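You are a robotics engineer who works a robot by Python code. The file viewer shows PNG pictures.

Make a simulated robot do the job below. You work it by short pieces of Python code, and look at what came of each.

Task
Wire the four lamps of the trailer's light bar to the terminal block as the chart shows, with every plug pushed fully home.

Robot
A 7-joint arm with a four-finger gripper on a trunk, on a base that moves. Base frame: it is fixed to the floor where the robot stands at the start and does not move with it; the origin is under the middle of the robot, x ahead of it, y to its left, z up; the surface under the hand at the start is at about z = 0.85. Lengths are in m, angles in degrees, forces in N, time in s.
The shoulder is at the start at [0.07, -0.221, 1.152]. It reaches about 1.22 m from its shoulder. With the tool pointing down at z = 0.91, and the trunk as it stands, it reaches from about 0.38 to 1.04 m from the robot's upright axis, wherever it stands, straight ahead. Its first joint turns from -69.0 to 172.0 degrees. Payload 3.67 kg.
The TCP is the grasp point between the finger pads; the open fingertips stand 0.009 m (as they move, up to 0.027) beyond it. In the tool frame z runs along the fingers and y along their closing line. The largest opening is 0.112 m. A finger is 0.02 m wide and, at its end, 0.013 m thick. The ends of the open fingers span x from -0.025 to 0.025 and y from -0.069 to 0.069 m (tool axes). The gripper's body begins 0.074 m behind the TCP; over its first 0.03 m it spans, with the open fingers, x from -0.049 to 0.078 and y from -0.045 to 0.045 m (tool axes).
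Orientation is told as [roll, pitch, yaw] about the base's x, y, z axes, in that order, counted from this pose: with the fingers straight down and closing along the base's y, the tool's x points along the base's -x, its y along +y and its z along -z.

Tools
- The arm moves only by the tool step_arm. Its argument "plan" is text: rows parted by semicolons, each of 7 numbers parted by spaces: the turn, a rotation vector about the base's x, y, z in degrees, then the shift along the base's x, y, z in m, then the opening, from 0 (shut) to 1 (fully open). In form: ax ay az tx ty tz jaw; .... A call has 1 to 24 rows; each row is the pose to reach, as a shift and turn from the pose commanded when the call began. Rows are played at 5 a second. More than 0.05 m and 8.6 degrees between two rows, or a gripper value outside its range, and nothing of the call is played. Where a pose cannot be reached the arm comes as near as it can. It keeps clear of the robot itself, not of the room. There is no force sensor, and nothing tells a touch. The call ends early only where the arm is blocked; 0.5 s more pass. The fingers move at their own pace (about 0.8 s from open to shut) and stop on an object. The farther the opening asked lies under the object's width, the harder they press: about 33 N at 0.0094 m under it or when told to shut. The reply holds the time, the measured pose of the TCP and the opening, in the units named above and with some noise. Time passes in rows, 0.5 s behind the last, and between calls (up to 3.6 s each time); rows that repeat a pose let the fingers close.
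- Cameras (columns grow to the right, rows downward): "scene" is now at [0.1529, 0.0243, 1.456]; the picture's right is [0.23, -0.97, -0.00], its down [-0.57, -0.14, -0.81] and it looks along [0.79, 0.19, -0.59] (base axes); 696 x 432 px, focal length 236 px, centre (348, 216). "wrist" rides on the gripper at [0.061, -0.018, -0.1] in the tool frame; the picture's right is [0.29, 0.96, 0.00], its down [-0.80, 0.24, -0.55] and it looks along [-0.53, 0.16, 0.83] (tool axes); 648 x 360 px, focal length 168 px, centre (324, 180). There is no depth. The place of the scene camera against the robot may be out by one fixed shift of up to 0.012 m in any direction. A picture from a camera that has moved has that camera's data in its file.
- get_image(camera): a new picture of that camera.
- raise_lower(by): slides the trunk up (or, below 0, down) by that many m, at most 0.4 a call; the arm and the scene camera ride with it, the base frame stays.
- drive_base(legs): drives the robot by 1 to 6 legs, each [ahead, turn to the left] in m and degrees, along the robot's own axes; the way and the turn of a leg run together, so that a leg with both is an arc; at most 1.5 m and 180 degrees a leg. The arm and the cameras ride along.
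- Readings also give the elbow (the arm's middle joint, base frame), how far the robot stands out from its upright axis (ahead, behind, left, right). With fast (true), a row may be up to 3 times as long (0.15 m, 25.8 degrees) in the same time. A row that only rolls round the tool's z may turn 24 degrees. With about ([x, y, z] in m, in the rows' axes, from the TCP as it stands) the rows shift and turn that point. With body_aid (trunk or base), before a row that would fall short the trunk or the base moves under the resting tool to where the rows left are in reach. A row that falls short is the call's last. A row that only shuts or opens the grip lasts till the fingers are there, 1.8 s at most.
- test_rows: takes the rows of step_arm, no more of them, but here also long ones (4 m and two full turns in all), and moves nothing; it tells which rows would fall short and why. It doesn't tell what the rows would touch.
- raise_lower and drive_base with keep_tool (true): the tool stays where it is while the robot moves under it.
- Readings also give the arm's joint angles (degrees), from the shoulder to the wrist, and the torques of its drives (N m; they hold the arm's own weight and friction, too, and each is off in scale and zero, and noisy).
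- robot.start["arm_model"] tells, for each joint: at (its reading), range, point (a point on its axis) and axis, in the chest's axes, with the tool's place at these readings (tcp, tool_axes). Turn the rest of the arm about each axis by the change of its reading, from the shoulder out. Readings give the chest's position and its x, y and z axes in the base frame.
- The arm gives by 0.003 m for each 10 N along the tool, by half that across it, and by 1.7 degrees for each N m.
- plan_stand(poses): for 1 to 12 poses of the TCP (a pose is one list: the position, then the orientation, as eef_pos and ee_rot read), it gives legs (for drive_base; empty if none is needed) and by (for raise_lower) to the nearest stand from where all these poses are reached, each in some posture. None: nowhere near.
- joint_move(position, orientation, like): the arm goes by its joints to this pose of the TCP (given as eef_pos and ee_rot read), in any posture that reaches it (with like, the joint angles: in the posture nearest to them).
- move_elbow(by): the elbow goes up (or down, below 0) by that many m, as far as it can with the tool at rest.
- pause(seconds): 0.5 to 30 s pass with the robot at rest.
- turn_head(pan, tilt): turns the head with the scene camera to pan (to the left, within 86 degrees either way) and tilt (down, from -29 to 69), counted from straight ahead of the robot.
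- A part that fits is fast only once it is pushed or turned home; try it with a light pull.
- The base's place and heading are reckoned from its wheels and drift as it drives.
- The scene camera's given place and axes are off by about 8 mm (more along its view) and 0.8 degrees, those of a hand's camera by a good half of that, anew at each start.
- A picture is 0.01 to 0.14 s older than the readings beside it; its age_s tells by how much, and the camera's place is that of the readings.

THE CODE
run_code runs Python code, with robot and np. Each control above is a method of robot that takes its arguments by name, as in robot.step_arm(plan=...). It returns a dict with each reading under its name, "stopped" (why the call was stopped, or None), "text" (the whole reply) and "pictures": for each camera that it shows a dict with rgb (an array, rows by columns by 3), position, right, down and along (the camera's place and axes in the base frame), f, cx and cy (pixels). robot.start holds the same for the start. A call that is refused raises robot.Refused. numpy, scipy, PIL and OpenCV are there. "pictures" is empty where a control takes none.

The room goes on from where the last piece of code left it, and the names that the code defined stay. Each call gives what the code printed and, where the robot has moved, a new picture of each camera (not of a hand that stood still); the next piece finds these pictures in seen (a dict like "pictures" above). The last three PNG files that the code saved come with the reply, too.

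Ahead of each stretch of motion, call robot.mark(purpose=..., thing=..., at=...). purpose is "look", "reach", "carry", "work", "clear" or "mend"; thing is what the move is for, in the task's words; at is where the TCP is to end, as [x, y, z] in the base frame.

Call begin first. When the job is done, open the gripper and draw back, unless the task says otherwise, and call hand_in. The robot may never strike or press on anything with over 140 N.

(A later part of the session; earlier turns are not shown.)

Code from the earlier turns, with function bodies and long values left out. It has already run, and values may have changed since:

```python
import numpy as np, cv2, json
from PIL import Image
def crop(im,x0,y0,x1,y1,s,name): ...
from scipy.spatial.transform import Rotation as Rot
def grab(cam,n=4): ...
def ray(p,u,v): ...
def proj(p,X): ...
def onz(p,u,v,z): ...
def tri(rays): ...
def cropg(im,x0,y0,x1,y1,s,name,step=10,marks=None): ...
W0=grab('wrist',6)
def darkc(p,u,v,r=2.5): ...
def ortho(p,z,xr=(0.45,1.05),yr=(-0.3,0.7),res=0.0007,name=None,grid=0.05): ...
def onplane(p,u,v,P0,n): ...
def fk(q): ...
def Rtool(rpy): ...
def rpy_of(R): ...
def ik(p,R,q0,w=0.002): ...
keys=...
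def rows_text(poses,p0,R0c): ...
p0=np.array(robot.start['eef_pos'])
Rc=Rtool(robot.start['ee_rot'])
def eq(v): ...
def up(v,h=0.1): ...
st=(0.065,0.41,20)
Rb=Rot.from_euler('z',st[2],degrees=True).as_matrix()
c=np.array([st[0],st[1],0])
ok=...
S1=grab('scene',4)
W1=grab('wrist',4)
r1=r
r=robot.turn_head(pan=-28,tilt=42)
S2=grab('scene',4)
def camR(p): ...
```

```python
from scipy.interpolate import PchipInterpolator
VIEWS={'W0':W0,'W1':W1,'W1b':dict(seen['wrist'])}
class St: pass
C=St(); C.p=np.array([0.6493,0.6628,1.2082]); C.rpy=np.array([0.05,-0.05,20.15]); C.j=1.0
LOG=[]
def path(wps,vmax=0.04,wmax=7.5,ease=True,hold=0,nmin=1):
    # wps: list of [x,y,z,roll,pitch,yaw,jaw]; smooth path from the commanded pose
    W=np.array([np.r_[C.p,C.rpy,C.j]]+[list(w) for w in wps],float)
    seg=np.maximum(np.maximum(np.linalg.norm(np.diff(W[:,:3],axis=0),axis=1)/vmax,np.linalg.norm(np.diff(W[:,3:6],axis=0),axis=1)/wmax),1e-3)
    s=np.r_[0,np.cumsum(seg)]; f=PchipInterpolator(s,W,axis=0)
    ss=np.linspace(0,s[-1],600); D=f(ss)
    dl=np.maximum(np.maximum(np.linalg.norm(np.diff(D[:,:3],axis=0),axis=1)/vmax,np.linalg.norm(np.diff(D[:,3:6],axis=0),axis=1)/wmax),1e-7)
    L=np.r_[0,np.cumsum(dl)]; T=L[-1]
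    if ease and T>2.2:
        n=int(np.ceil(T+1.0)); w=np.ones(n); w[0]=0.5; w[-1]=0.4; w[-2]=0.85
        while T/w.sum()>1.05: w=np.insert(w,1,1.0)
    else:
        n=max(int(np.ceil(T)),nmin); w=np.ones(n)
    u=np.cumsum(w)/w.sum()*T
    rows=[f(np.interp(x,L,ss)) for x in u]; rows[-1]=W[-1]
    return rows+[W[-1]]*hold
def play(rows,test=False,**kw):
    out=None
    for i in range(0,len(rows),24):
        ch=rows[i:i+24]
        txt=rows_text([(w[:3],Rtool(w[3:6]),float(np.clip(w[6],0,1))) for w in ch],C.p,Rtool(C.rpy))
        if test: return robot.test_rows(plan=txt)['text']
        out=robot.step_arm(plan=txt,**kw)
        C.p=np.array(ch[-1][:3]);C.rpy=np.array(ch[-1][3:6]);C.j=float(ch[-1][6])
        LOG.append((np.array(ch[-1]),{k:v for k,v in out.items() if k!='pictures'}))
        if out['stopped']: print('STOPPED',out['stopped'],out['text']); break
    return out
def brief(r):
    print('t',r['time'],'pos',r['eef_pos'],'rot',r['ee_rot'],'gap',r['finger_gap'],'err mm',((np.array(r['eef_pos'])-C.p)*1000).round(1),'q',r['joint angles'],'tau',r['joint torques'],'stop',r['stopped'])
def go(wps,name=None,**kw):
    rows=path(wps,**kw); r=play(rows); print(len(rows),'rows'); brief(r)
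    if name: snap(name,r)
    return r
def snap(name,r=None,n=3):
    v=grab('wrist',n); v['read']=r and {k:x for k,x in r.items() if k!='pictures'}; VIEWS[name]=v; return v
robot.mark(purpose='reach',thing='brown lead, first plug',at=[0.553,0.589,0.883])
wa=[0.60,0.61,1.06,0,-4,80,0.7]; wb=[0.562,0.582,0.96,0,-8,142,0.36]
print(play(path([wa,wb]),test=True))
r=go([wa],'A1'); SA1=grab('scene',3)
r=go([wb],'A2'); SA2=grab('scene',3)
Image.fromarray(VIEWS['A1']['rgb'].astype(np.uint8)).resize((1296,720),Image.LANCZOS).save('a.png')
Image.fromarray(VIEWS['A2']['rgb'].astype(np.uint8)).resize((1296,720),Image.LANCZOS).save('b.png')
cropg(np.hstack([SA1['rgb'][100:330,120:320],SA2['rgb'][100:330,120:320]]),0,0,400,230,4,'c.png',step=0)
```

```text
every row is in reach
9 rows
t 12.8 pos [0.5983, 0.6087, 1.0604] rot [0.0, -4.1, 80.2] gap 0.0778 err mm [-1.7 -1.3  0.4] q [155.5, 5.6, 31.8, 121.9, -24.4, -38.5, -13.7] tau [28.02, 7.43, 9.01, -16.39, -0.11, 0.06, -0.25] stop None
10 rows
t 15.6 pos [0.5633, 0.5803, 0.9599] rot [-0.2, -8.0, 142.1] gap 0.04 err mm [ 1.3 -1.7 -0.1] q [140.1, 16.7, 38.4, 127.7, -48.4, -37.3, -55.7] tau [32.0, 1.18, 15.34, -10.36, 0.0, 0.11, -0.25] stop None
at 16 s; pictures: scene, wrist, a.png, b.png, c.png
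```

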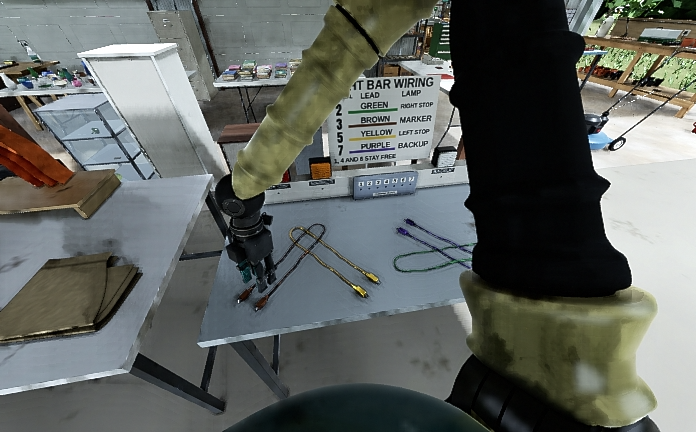

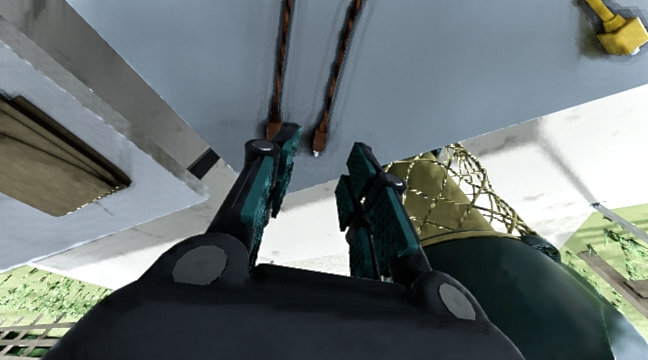

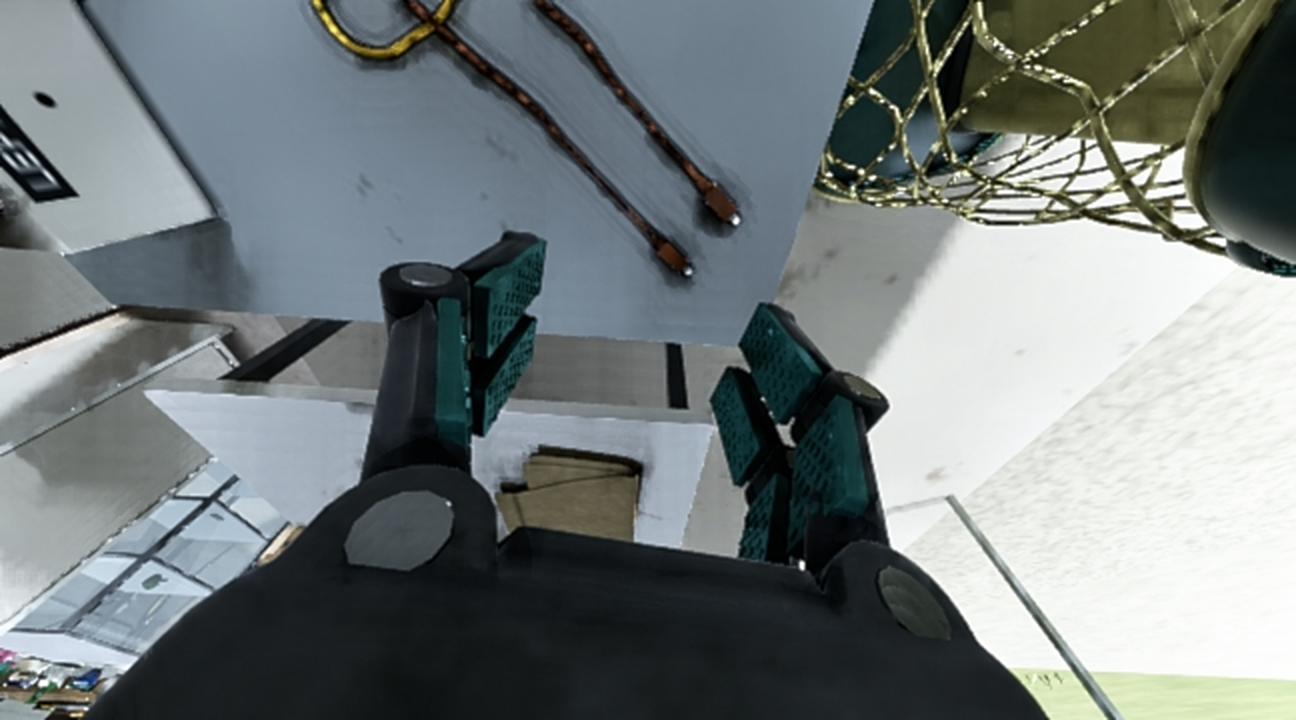

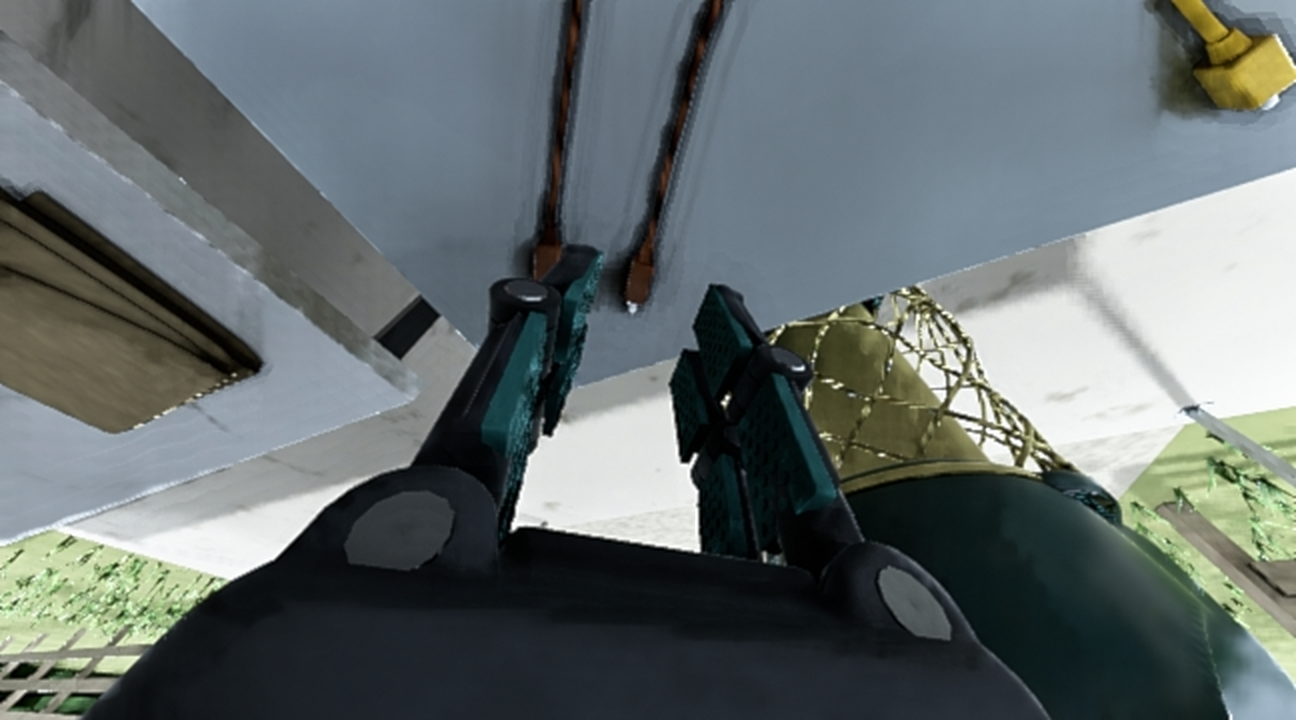

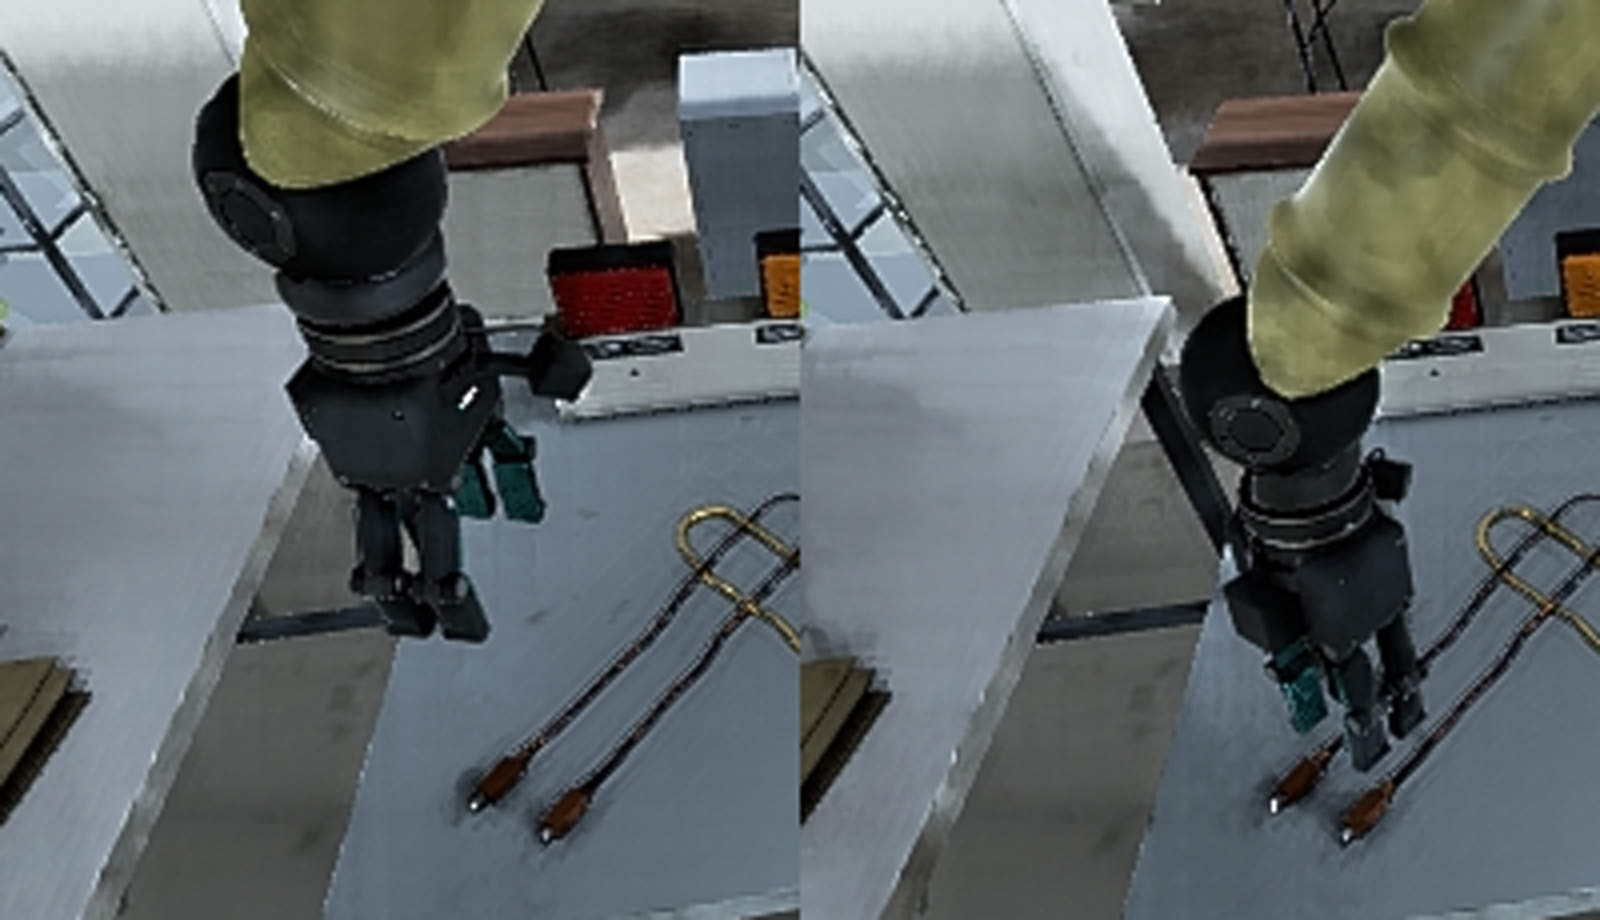

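```python
def gam(im,g=0.7): return 255*(np.clip(im,0,255)/255.)**g
cropg(gam(VIEWS['A1']['rgb']),315,75,385,150,14,'a.png',step=5)
cropg(gam(VIEWS['A2']['rgb']),255,100,345,170,14,'b.png',step=5)
cropg(gam(VIEWS['A2']['rgb'],0.9),568,0,648,70,14,'c.png',step=5)
```

```text
at 16 s; pictures: a.png, b.png, c.png
```

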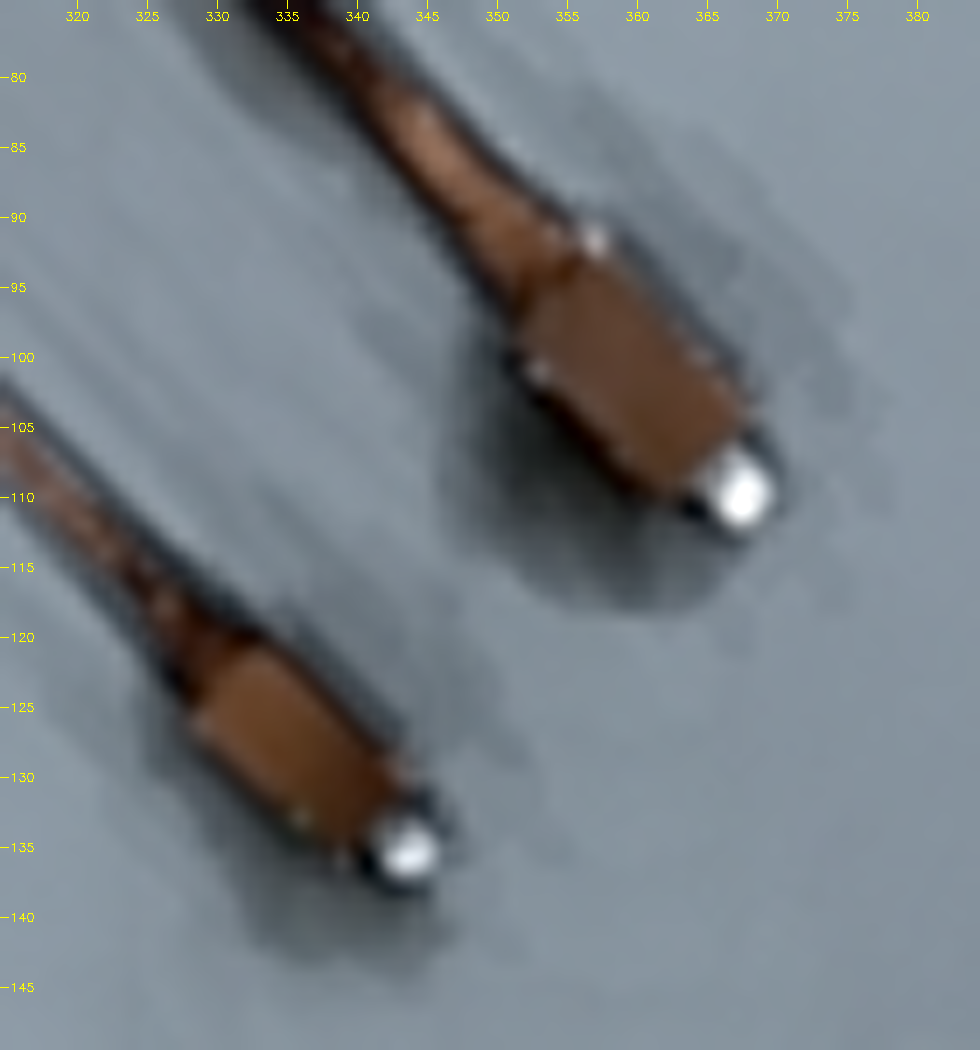

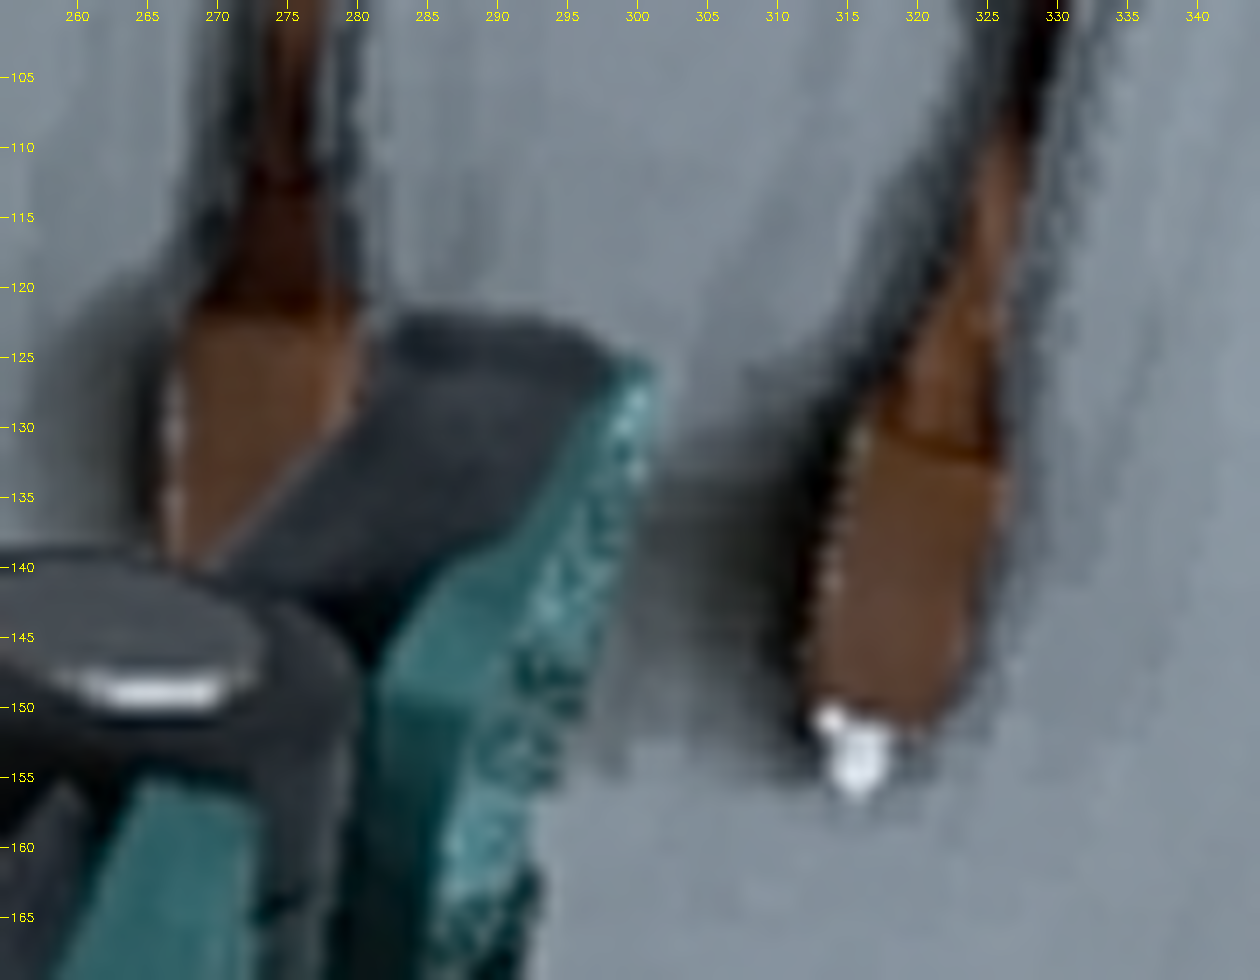

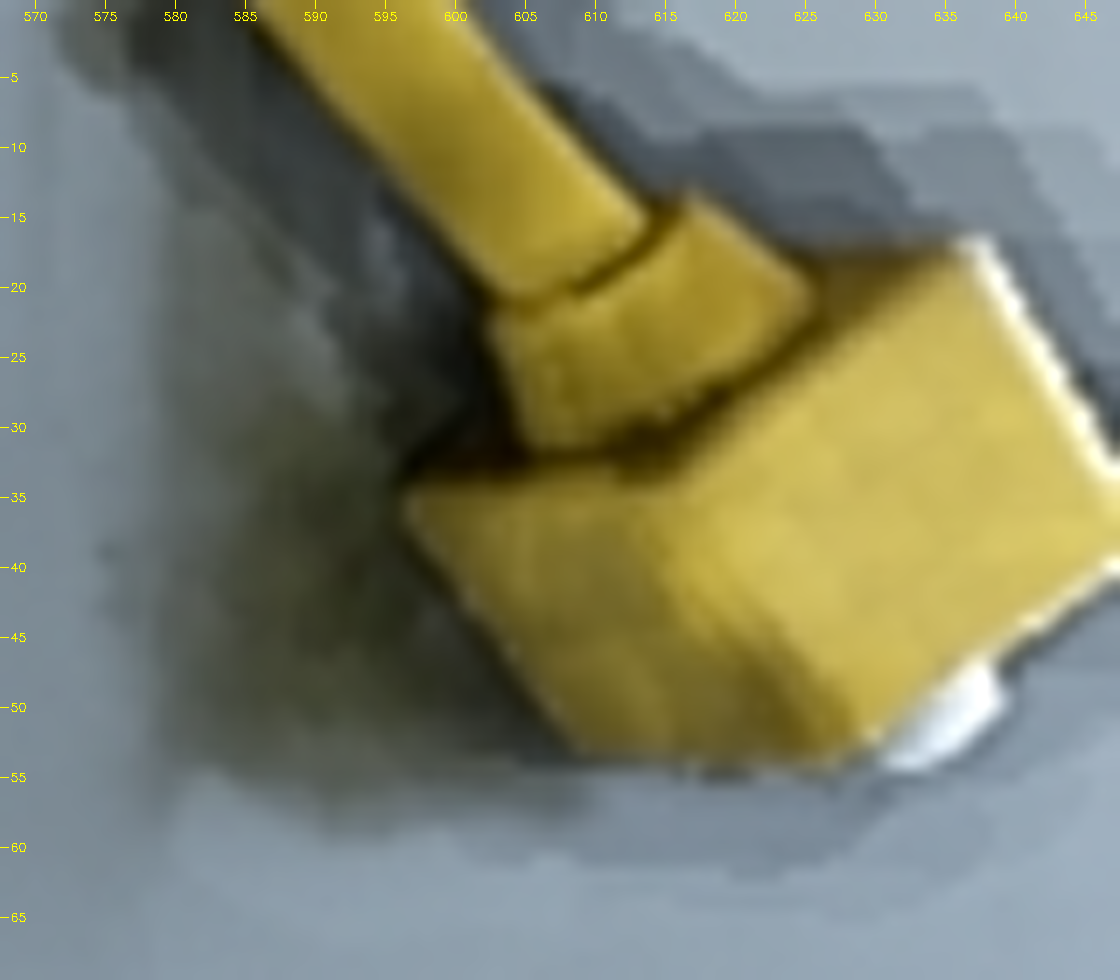

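```python
for nm,f in (('W1','a.png'),('A1','b.png'),('A2','c.png')):
    v=dict(VIEWS[nm]); v['rgb']=np.clip((v['rgb']-60)*1.9,0,255)
    ortho(v,0.85,xr=(0.44,1.02),yr=(0.28,0.78),res=0.0005,name=f)
```

```text
at 16 s; pictures: a.png, b.png, c.png
```

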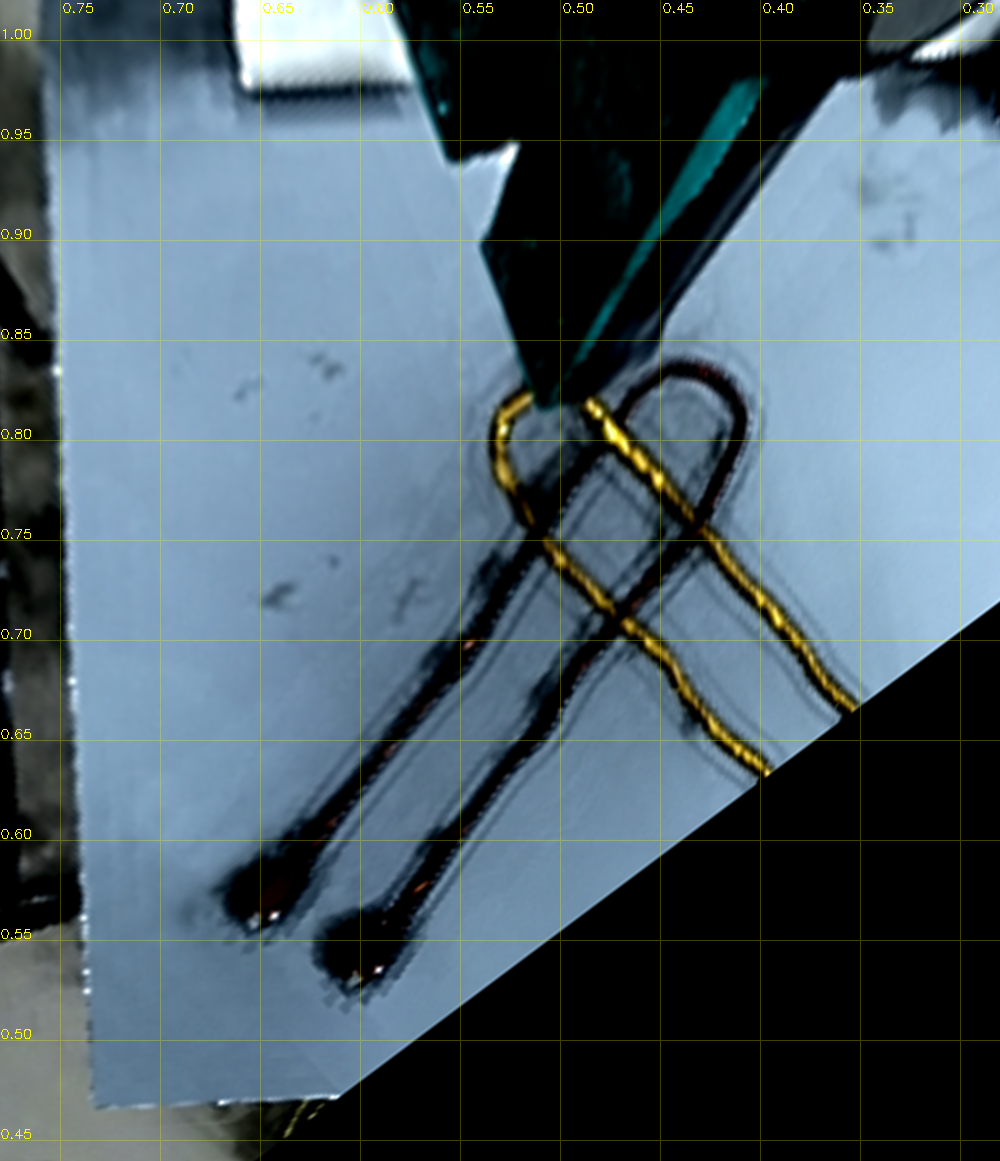

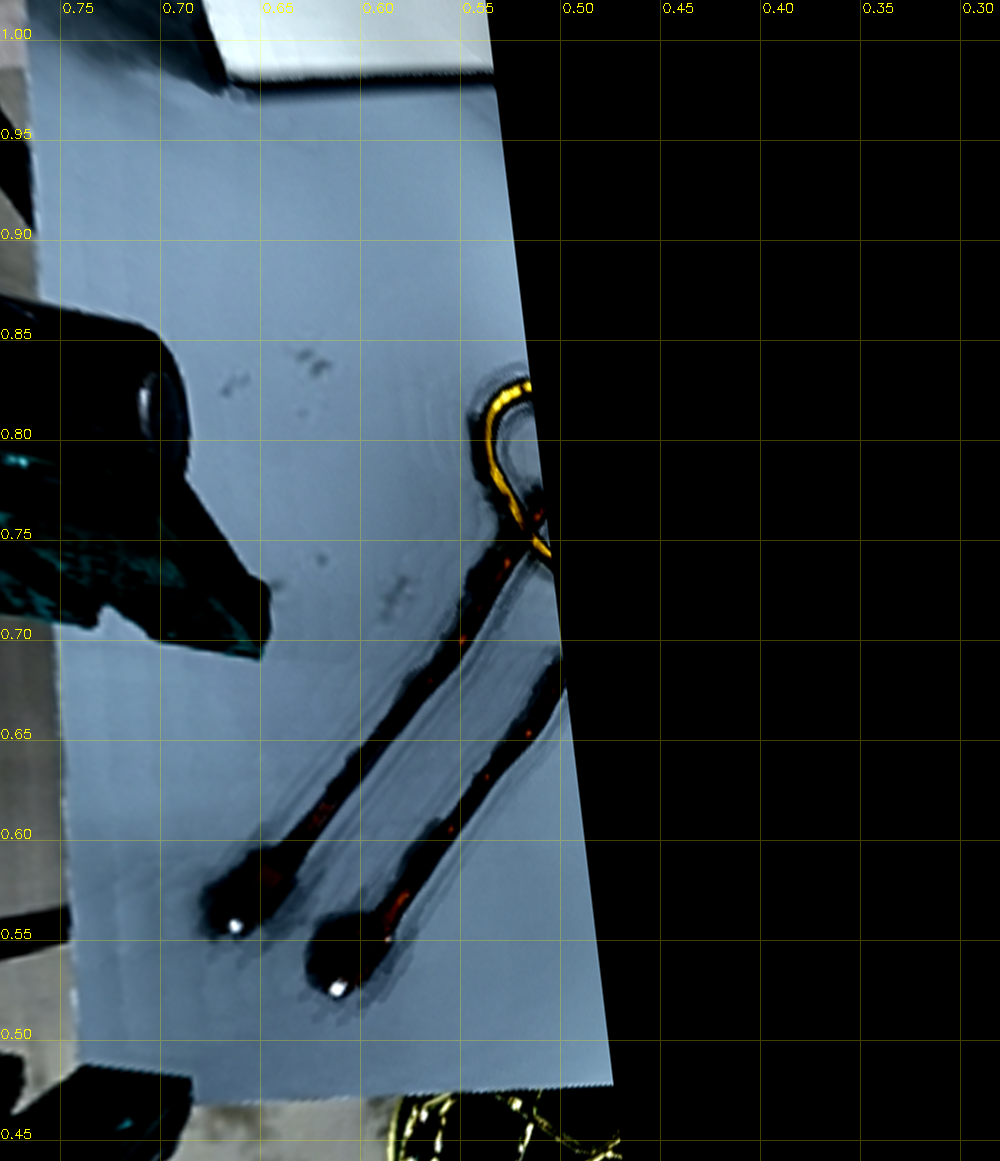

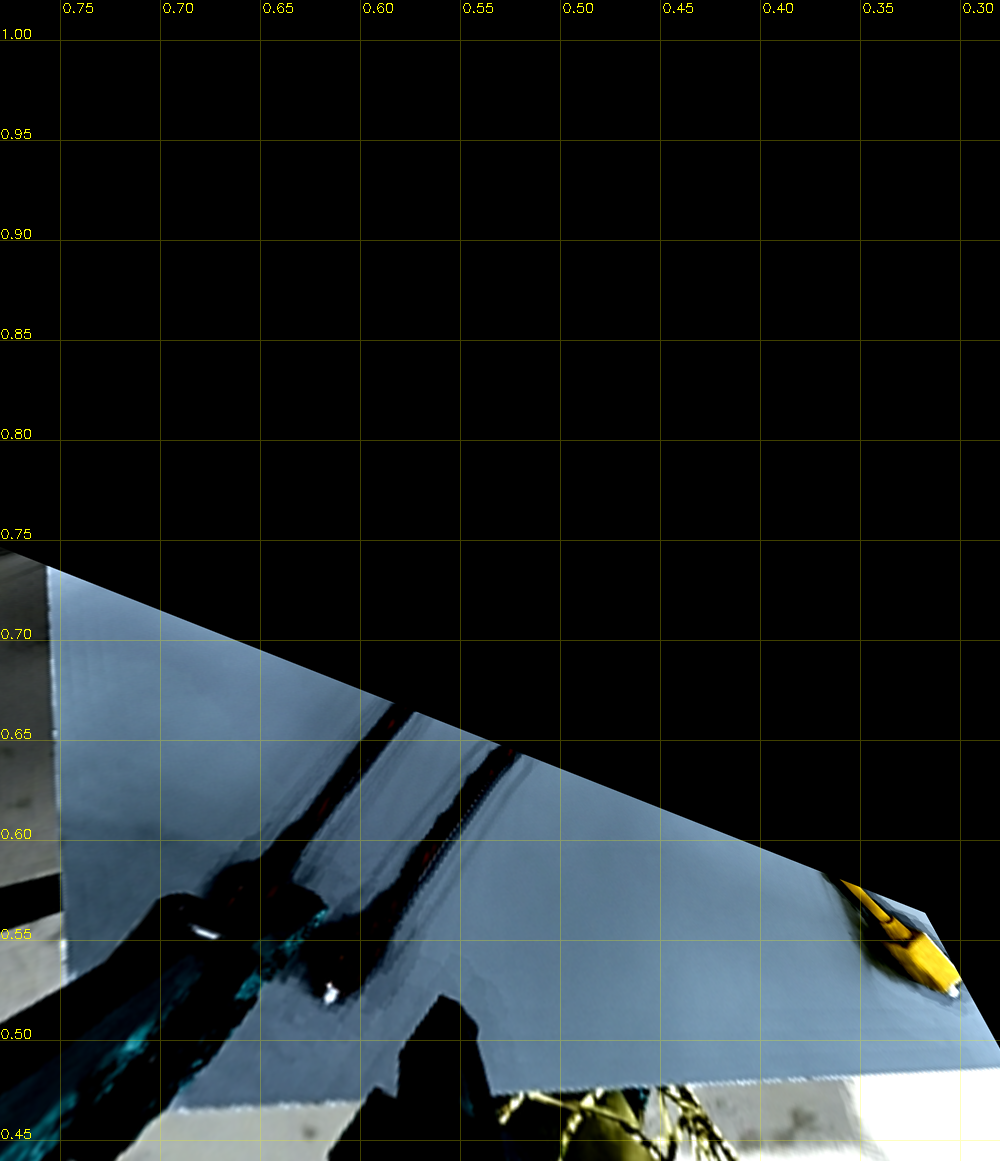

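```python
def multi(items,name,s=10,g=0.7,cols=None):
    tiles=[]
    for it in items:
        im,(u,v),h=it[:3]; marks=it[3] if len(it)>3 else None
        u=int(np.clip(u,h,im.shape[1]-h));v=int(np.clip(v,h,im.shape[0]-h))
        cropg(gam(im,g),u-h,v-h,u+h,v+h,s,'/tmp/t.png',step=5 if s>=8 else 10,marks=marks); tiles.append(np.array(Image.open('/tmp/t.png')))
    cols=cols or len(tiles)
    H=max(t.shape[0] for t in tiles);Wd=max(t.shape[1] for t in tiles)
    rows=(len(tiles)+cols-1)//cols; out=np.zeros((rows*(H+4),cols*(Wd+4),3),np.uint8)
    for i,t in enumerate(tiles): out[(i//cols)*(H+4):(i//cols)*(H+4)+t.shape[0],(i%cols)*(Wd+4):(i%cols)*(Wd+4)+t.shape[1]]=t
    Image.fromarray(out).save(name)
V=VIEWS
multi([(V['W0']['rgb'],(225,155),48),(V['W1']['rgb'],(400,195),48)],'a.png',s=8,g=0.55)
multi([(V['A1']['rgb'],(258,155),45),(V['A1']['rgb'],(378,182),45),(V['A2']['rgb'],(290,160),45),(V['A2']['rgb'],(352,175),45)],'b.png',s=8,g=0.55,cols=2)
multi([(V['W1']['rgb'],(437,100),20),(V['A1']['rgb'],(355,212),20),(V['A2']['rgb'],(205,195),20),(V['W1']['rgb'],(258,185),20),(V['A1']['rgb'],(108,108),20),(V['A1']['rgb'],(33,125),20),(V['W1']['rgb'],(293,258),20),(V['A1']['rgb'],(73,195),20),(V['W1']['rgb'],(399,47),20)],'c.png',s=10,g=0.9,cols=3)
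```

```text
at 16 s; pictures: b.png, t.png, c.png
```

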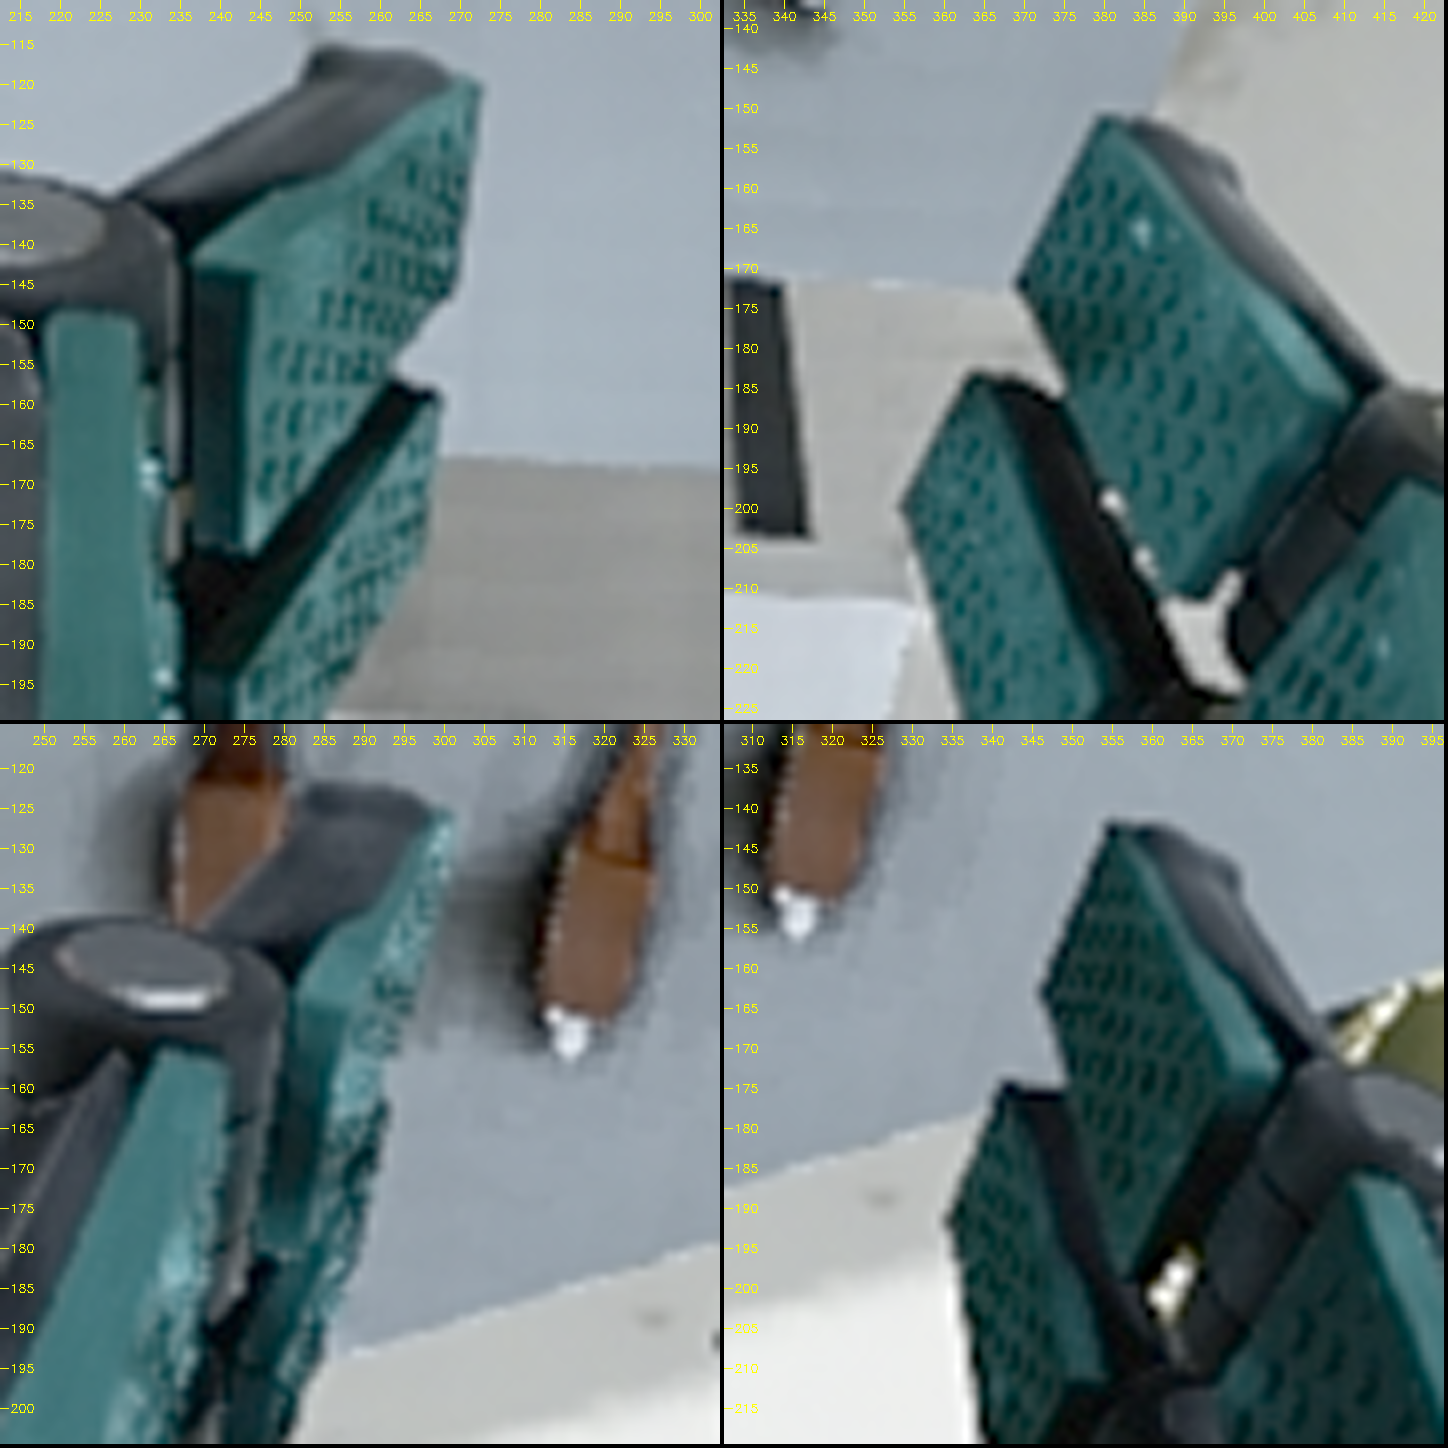

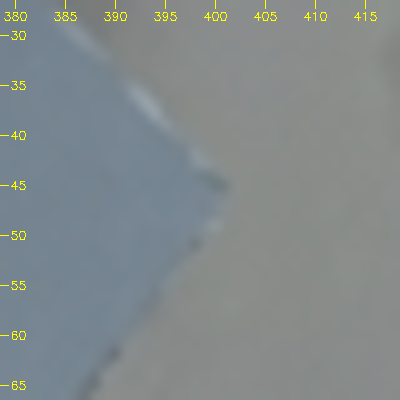

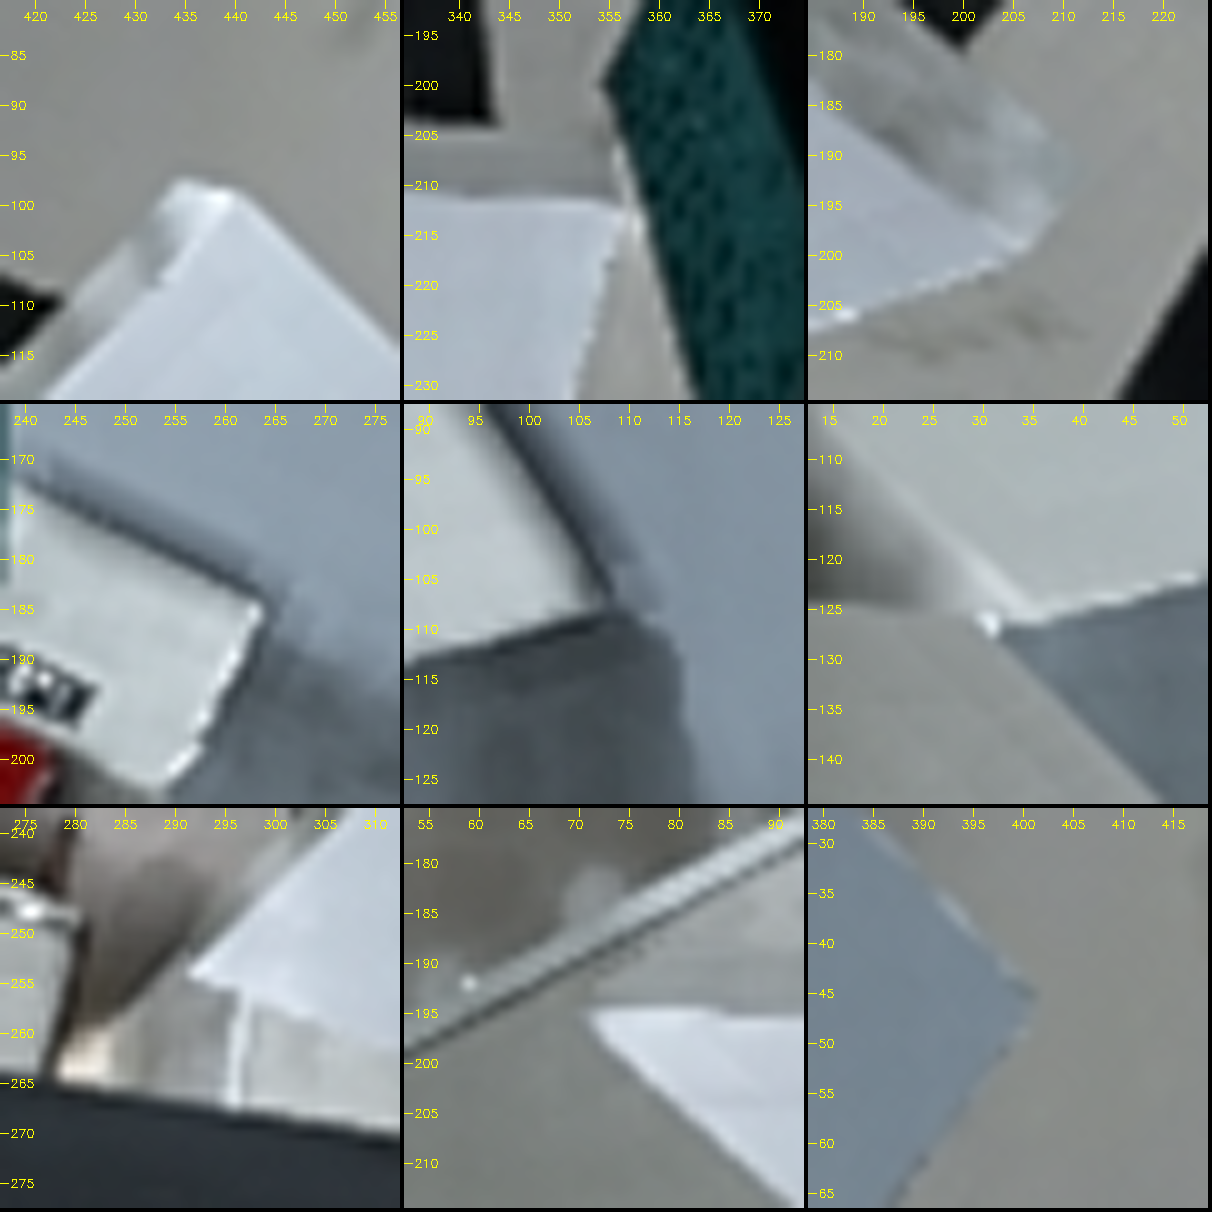

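```python
def tile(im,x0,y0,x1,y1,s,step=5,marks=None,lines=None):
    im=np.clip(np.asarray(im),0,255).astype(np.uint8)
    a=cv2.resize(im[y0:y1,x0:x1],None,fx=s,fy=s,interpolation=cv2.INTER_CUBIC).copy()
    if step:
        for x in range((x0//step+1)*step,x1,step):
            X=int((x-x0+.5)*s); cv2.line(a,(X,0),(X,8),(255,255,0),1); cv2.putText(a,str(x),(X-12,20),0,0.4,(255,255,0),1)
        for y in range((y0//step+1)*step,y1,step):
            Y=int((y-y0+.5)*s); cv2.line(a,(0,Y),(8,Y),(255,255,0),1); cv2.putText(a,str(y),(10,Y+4),0,0.4,(255,255,0),1)
    T=lambda m:(int(round((m[0]-x0+.5)*s)),int(round((m[1]-y0+.5)*s)))
    if marks is not None:
        for m in marks: cv2.drawMarker(a,T(m),(255,0,255),cv2.MARKER_CROSS,10,1)
    if lines is not None:
        for l in lines:
            col=(0,255,255)
            if isinstance(l,tuple): l,col=l
            for m,m2 in zip(l[:-1],l[1:]): cv2.line(a,T(m),T(m2),col,1,cv2.LINE_AA)
    return a
def multi(items,name,s=10,g=0.7,cols=None):
    tiles=[]
    for it in items:
        im,(u,v),h=it[:3]; marks=it[3] if len(it)>3 else None; lines=it[4] if len(it)>4 else None
        u=int(np.clip(u,h,im.shape[1]-h));v=int(np.clip(v,h,im.shape[0]-h))
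        tiles.append(tile(gam(im,g),u-h,v-h,u+h,v+h,s,step=5 if s>=8 else 10,marks=marks,lines=lines))
    cols=cols or len(tiles)
    H=max(t.shape[0] for t in tiles);Wd=max(t.shape[1] for t in tiles)
    rows=(len(tiles)+cols-1)//cols; out=np.zeros((rows*(H+4),cols*(Wd+4),3),np.uint8)
    for i,t in enumerate(tiles): out[(i//cols)*(H+4):(i//cols)*(H+4)+t.shape[0],(i%cols)*(Wd+4):(i%cols)*(Wd+4)+t.shape[1]]=t
    Image.fromarray(out).save(name)
multi([(V['W0']['rgb'],(225,155),48),(V['W1']['rgb'],(400,195),48)],'a.png',s=8,g=0.55)
```

```text
at 16 s; pictures: a.png
```

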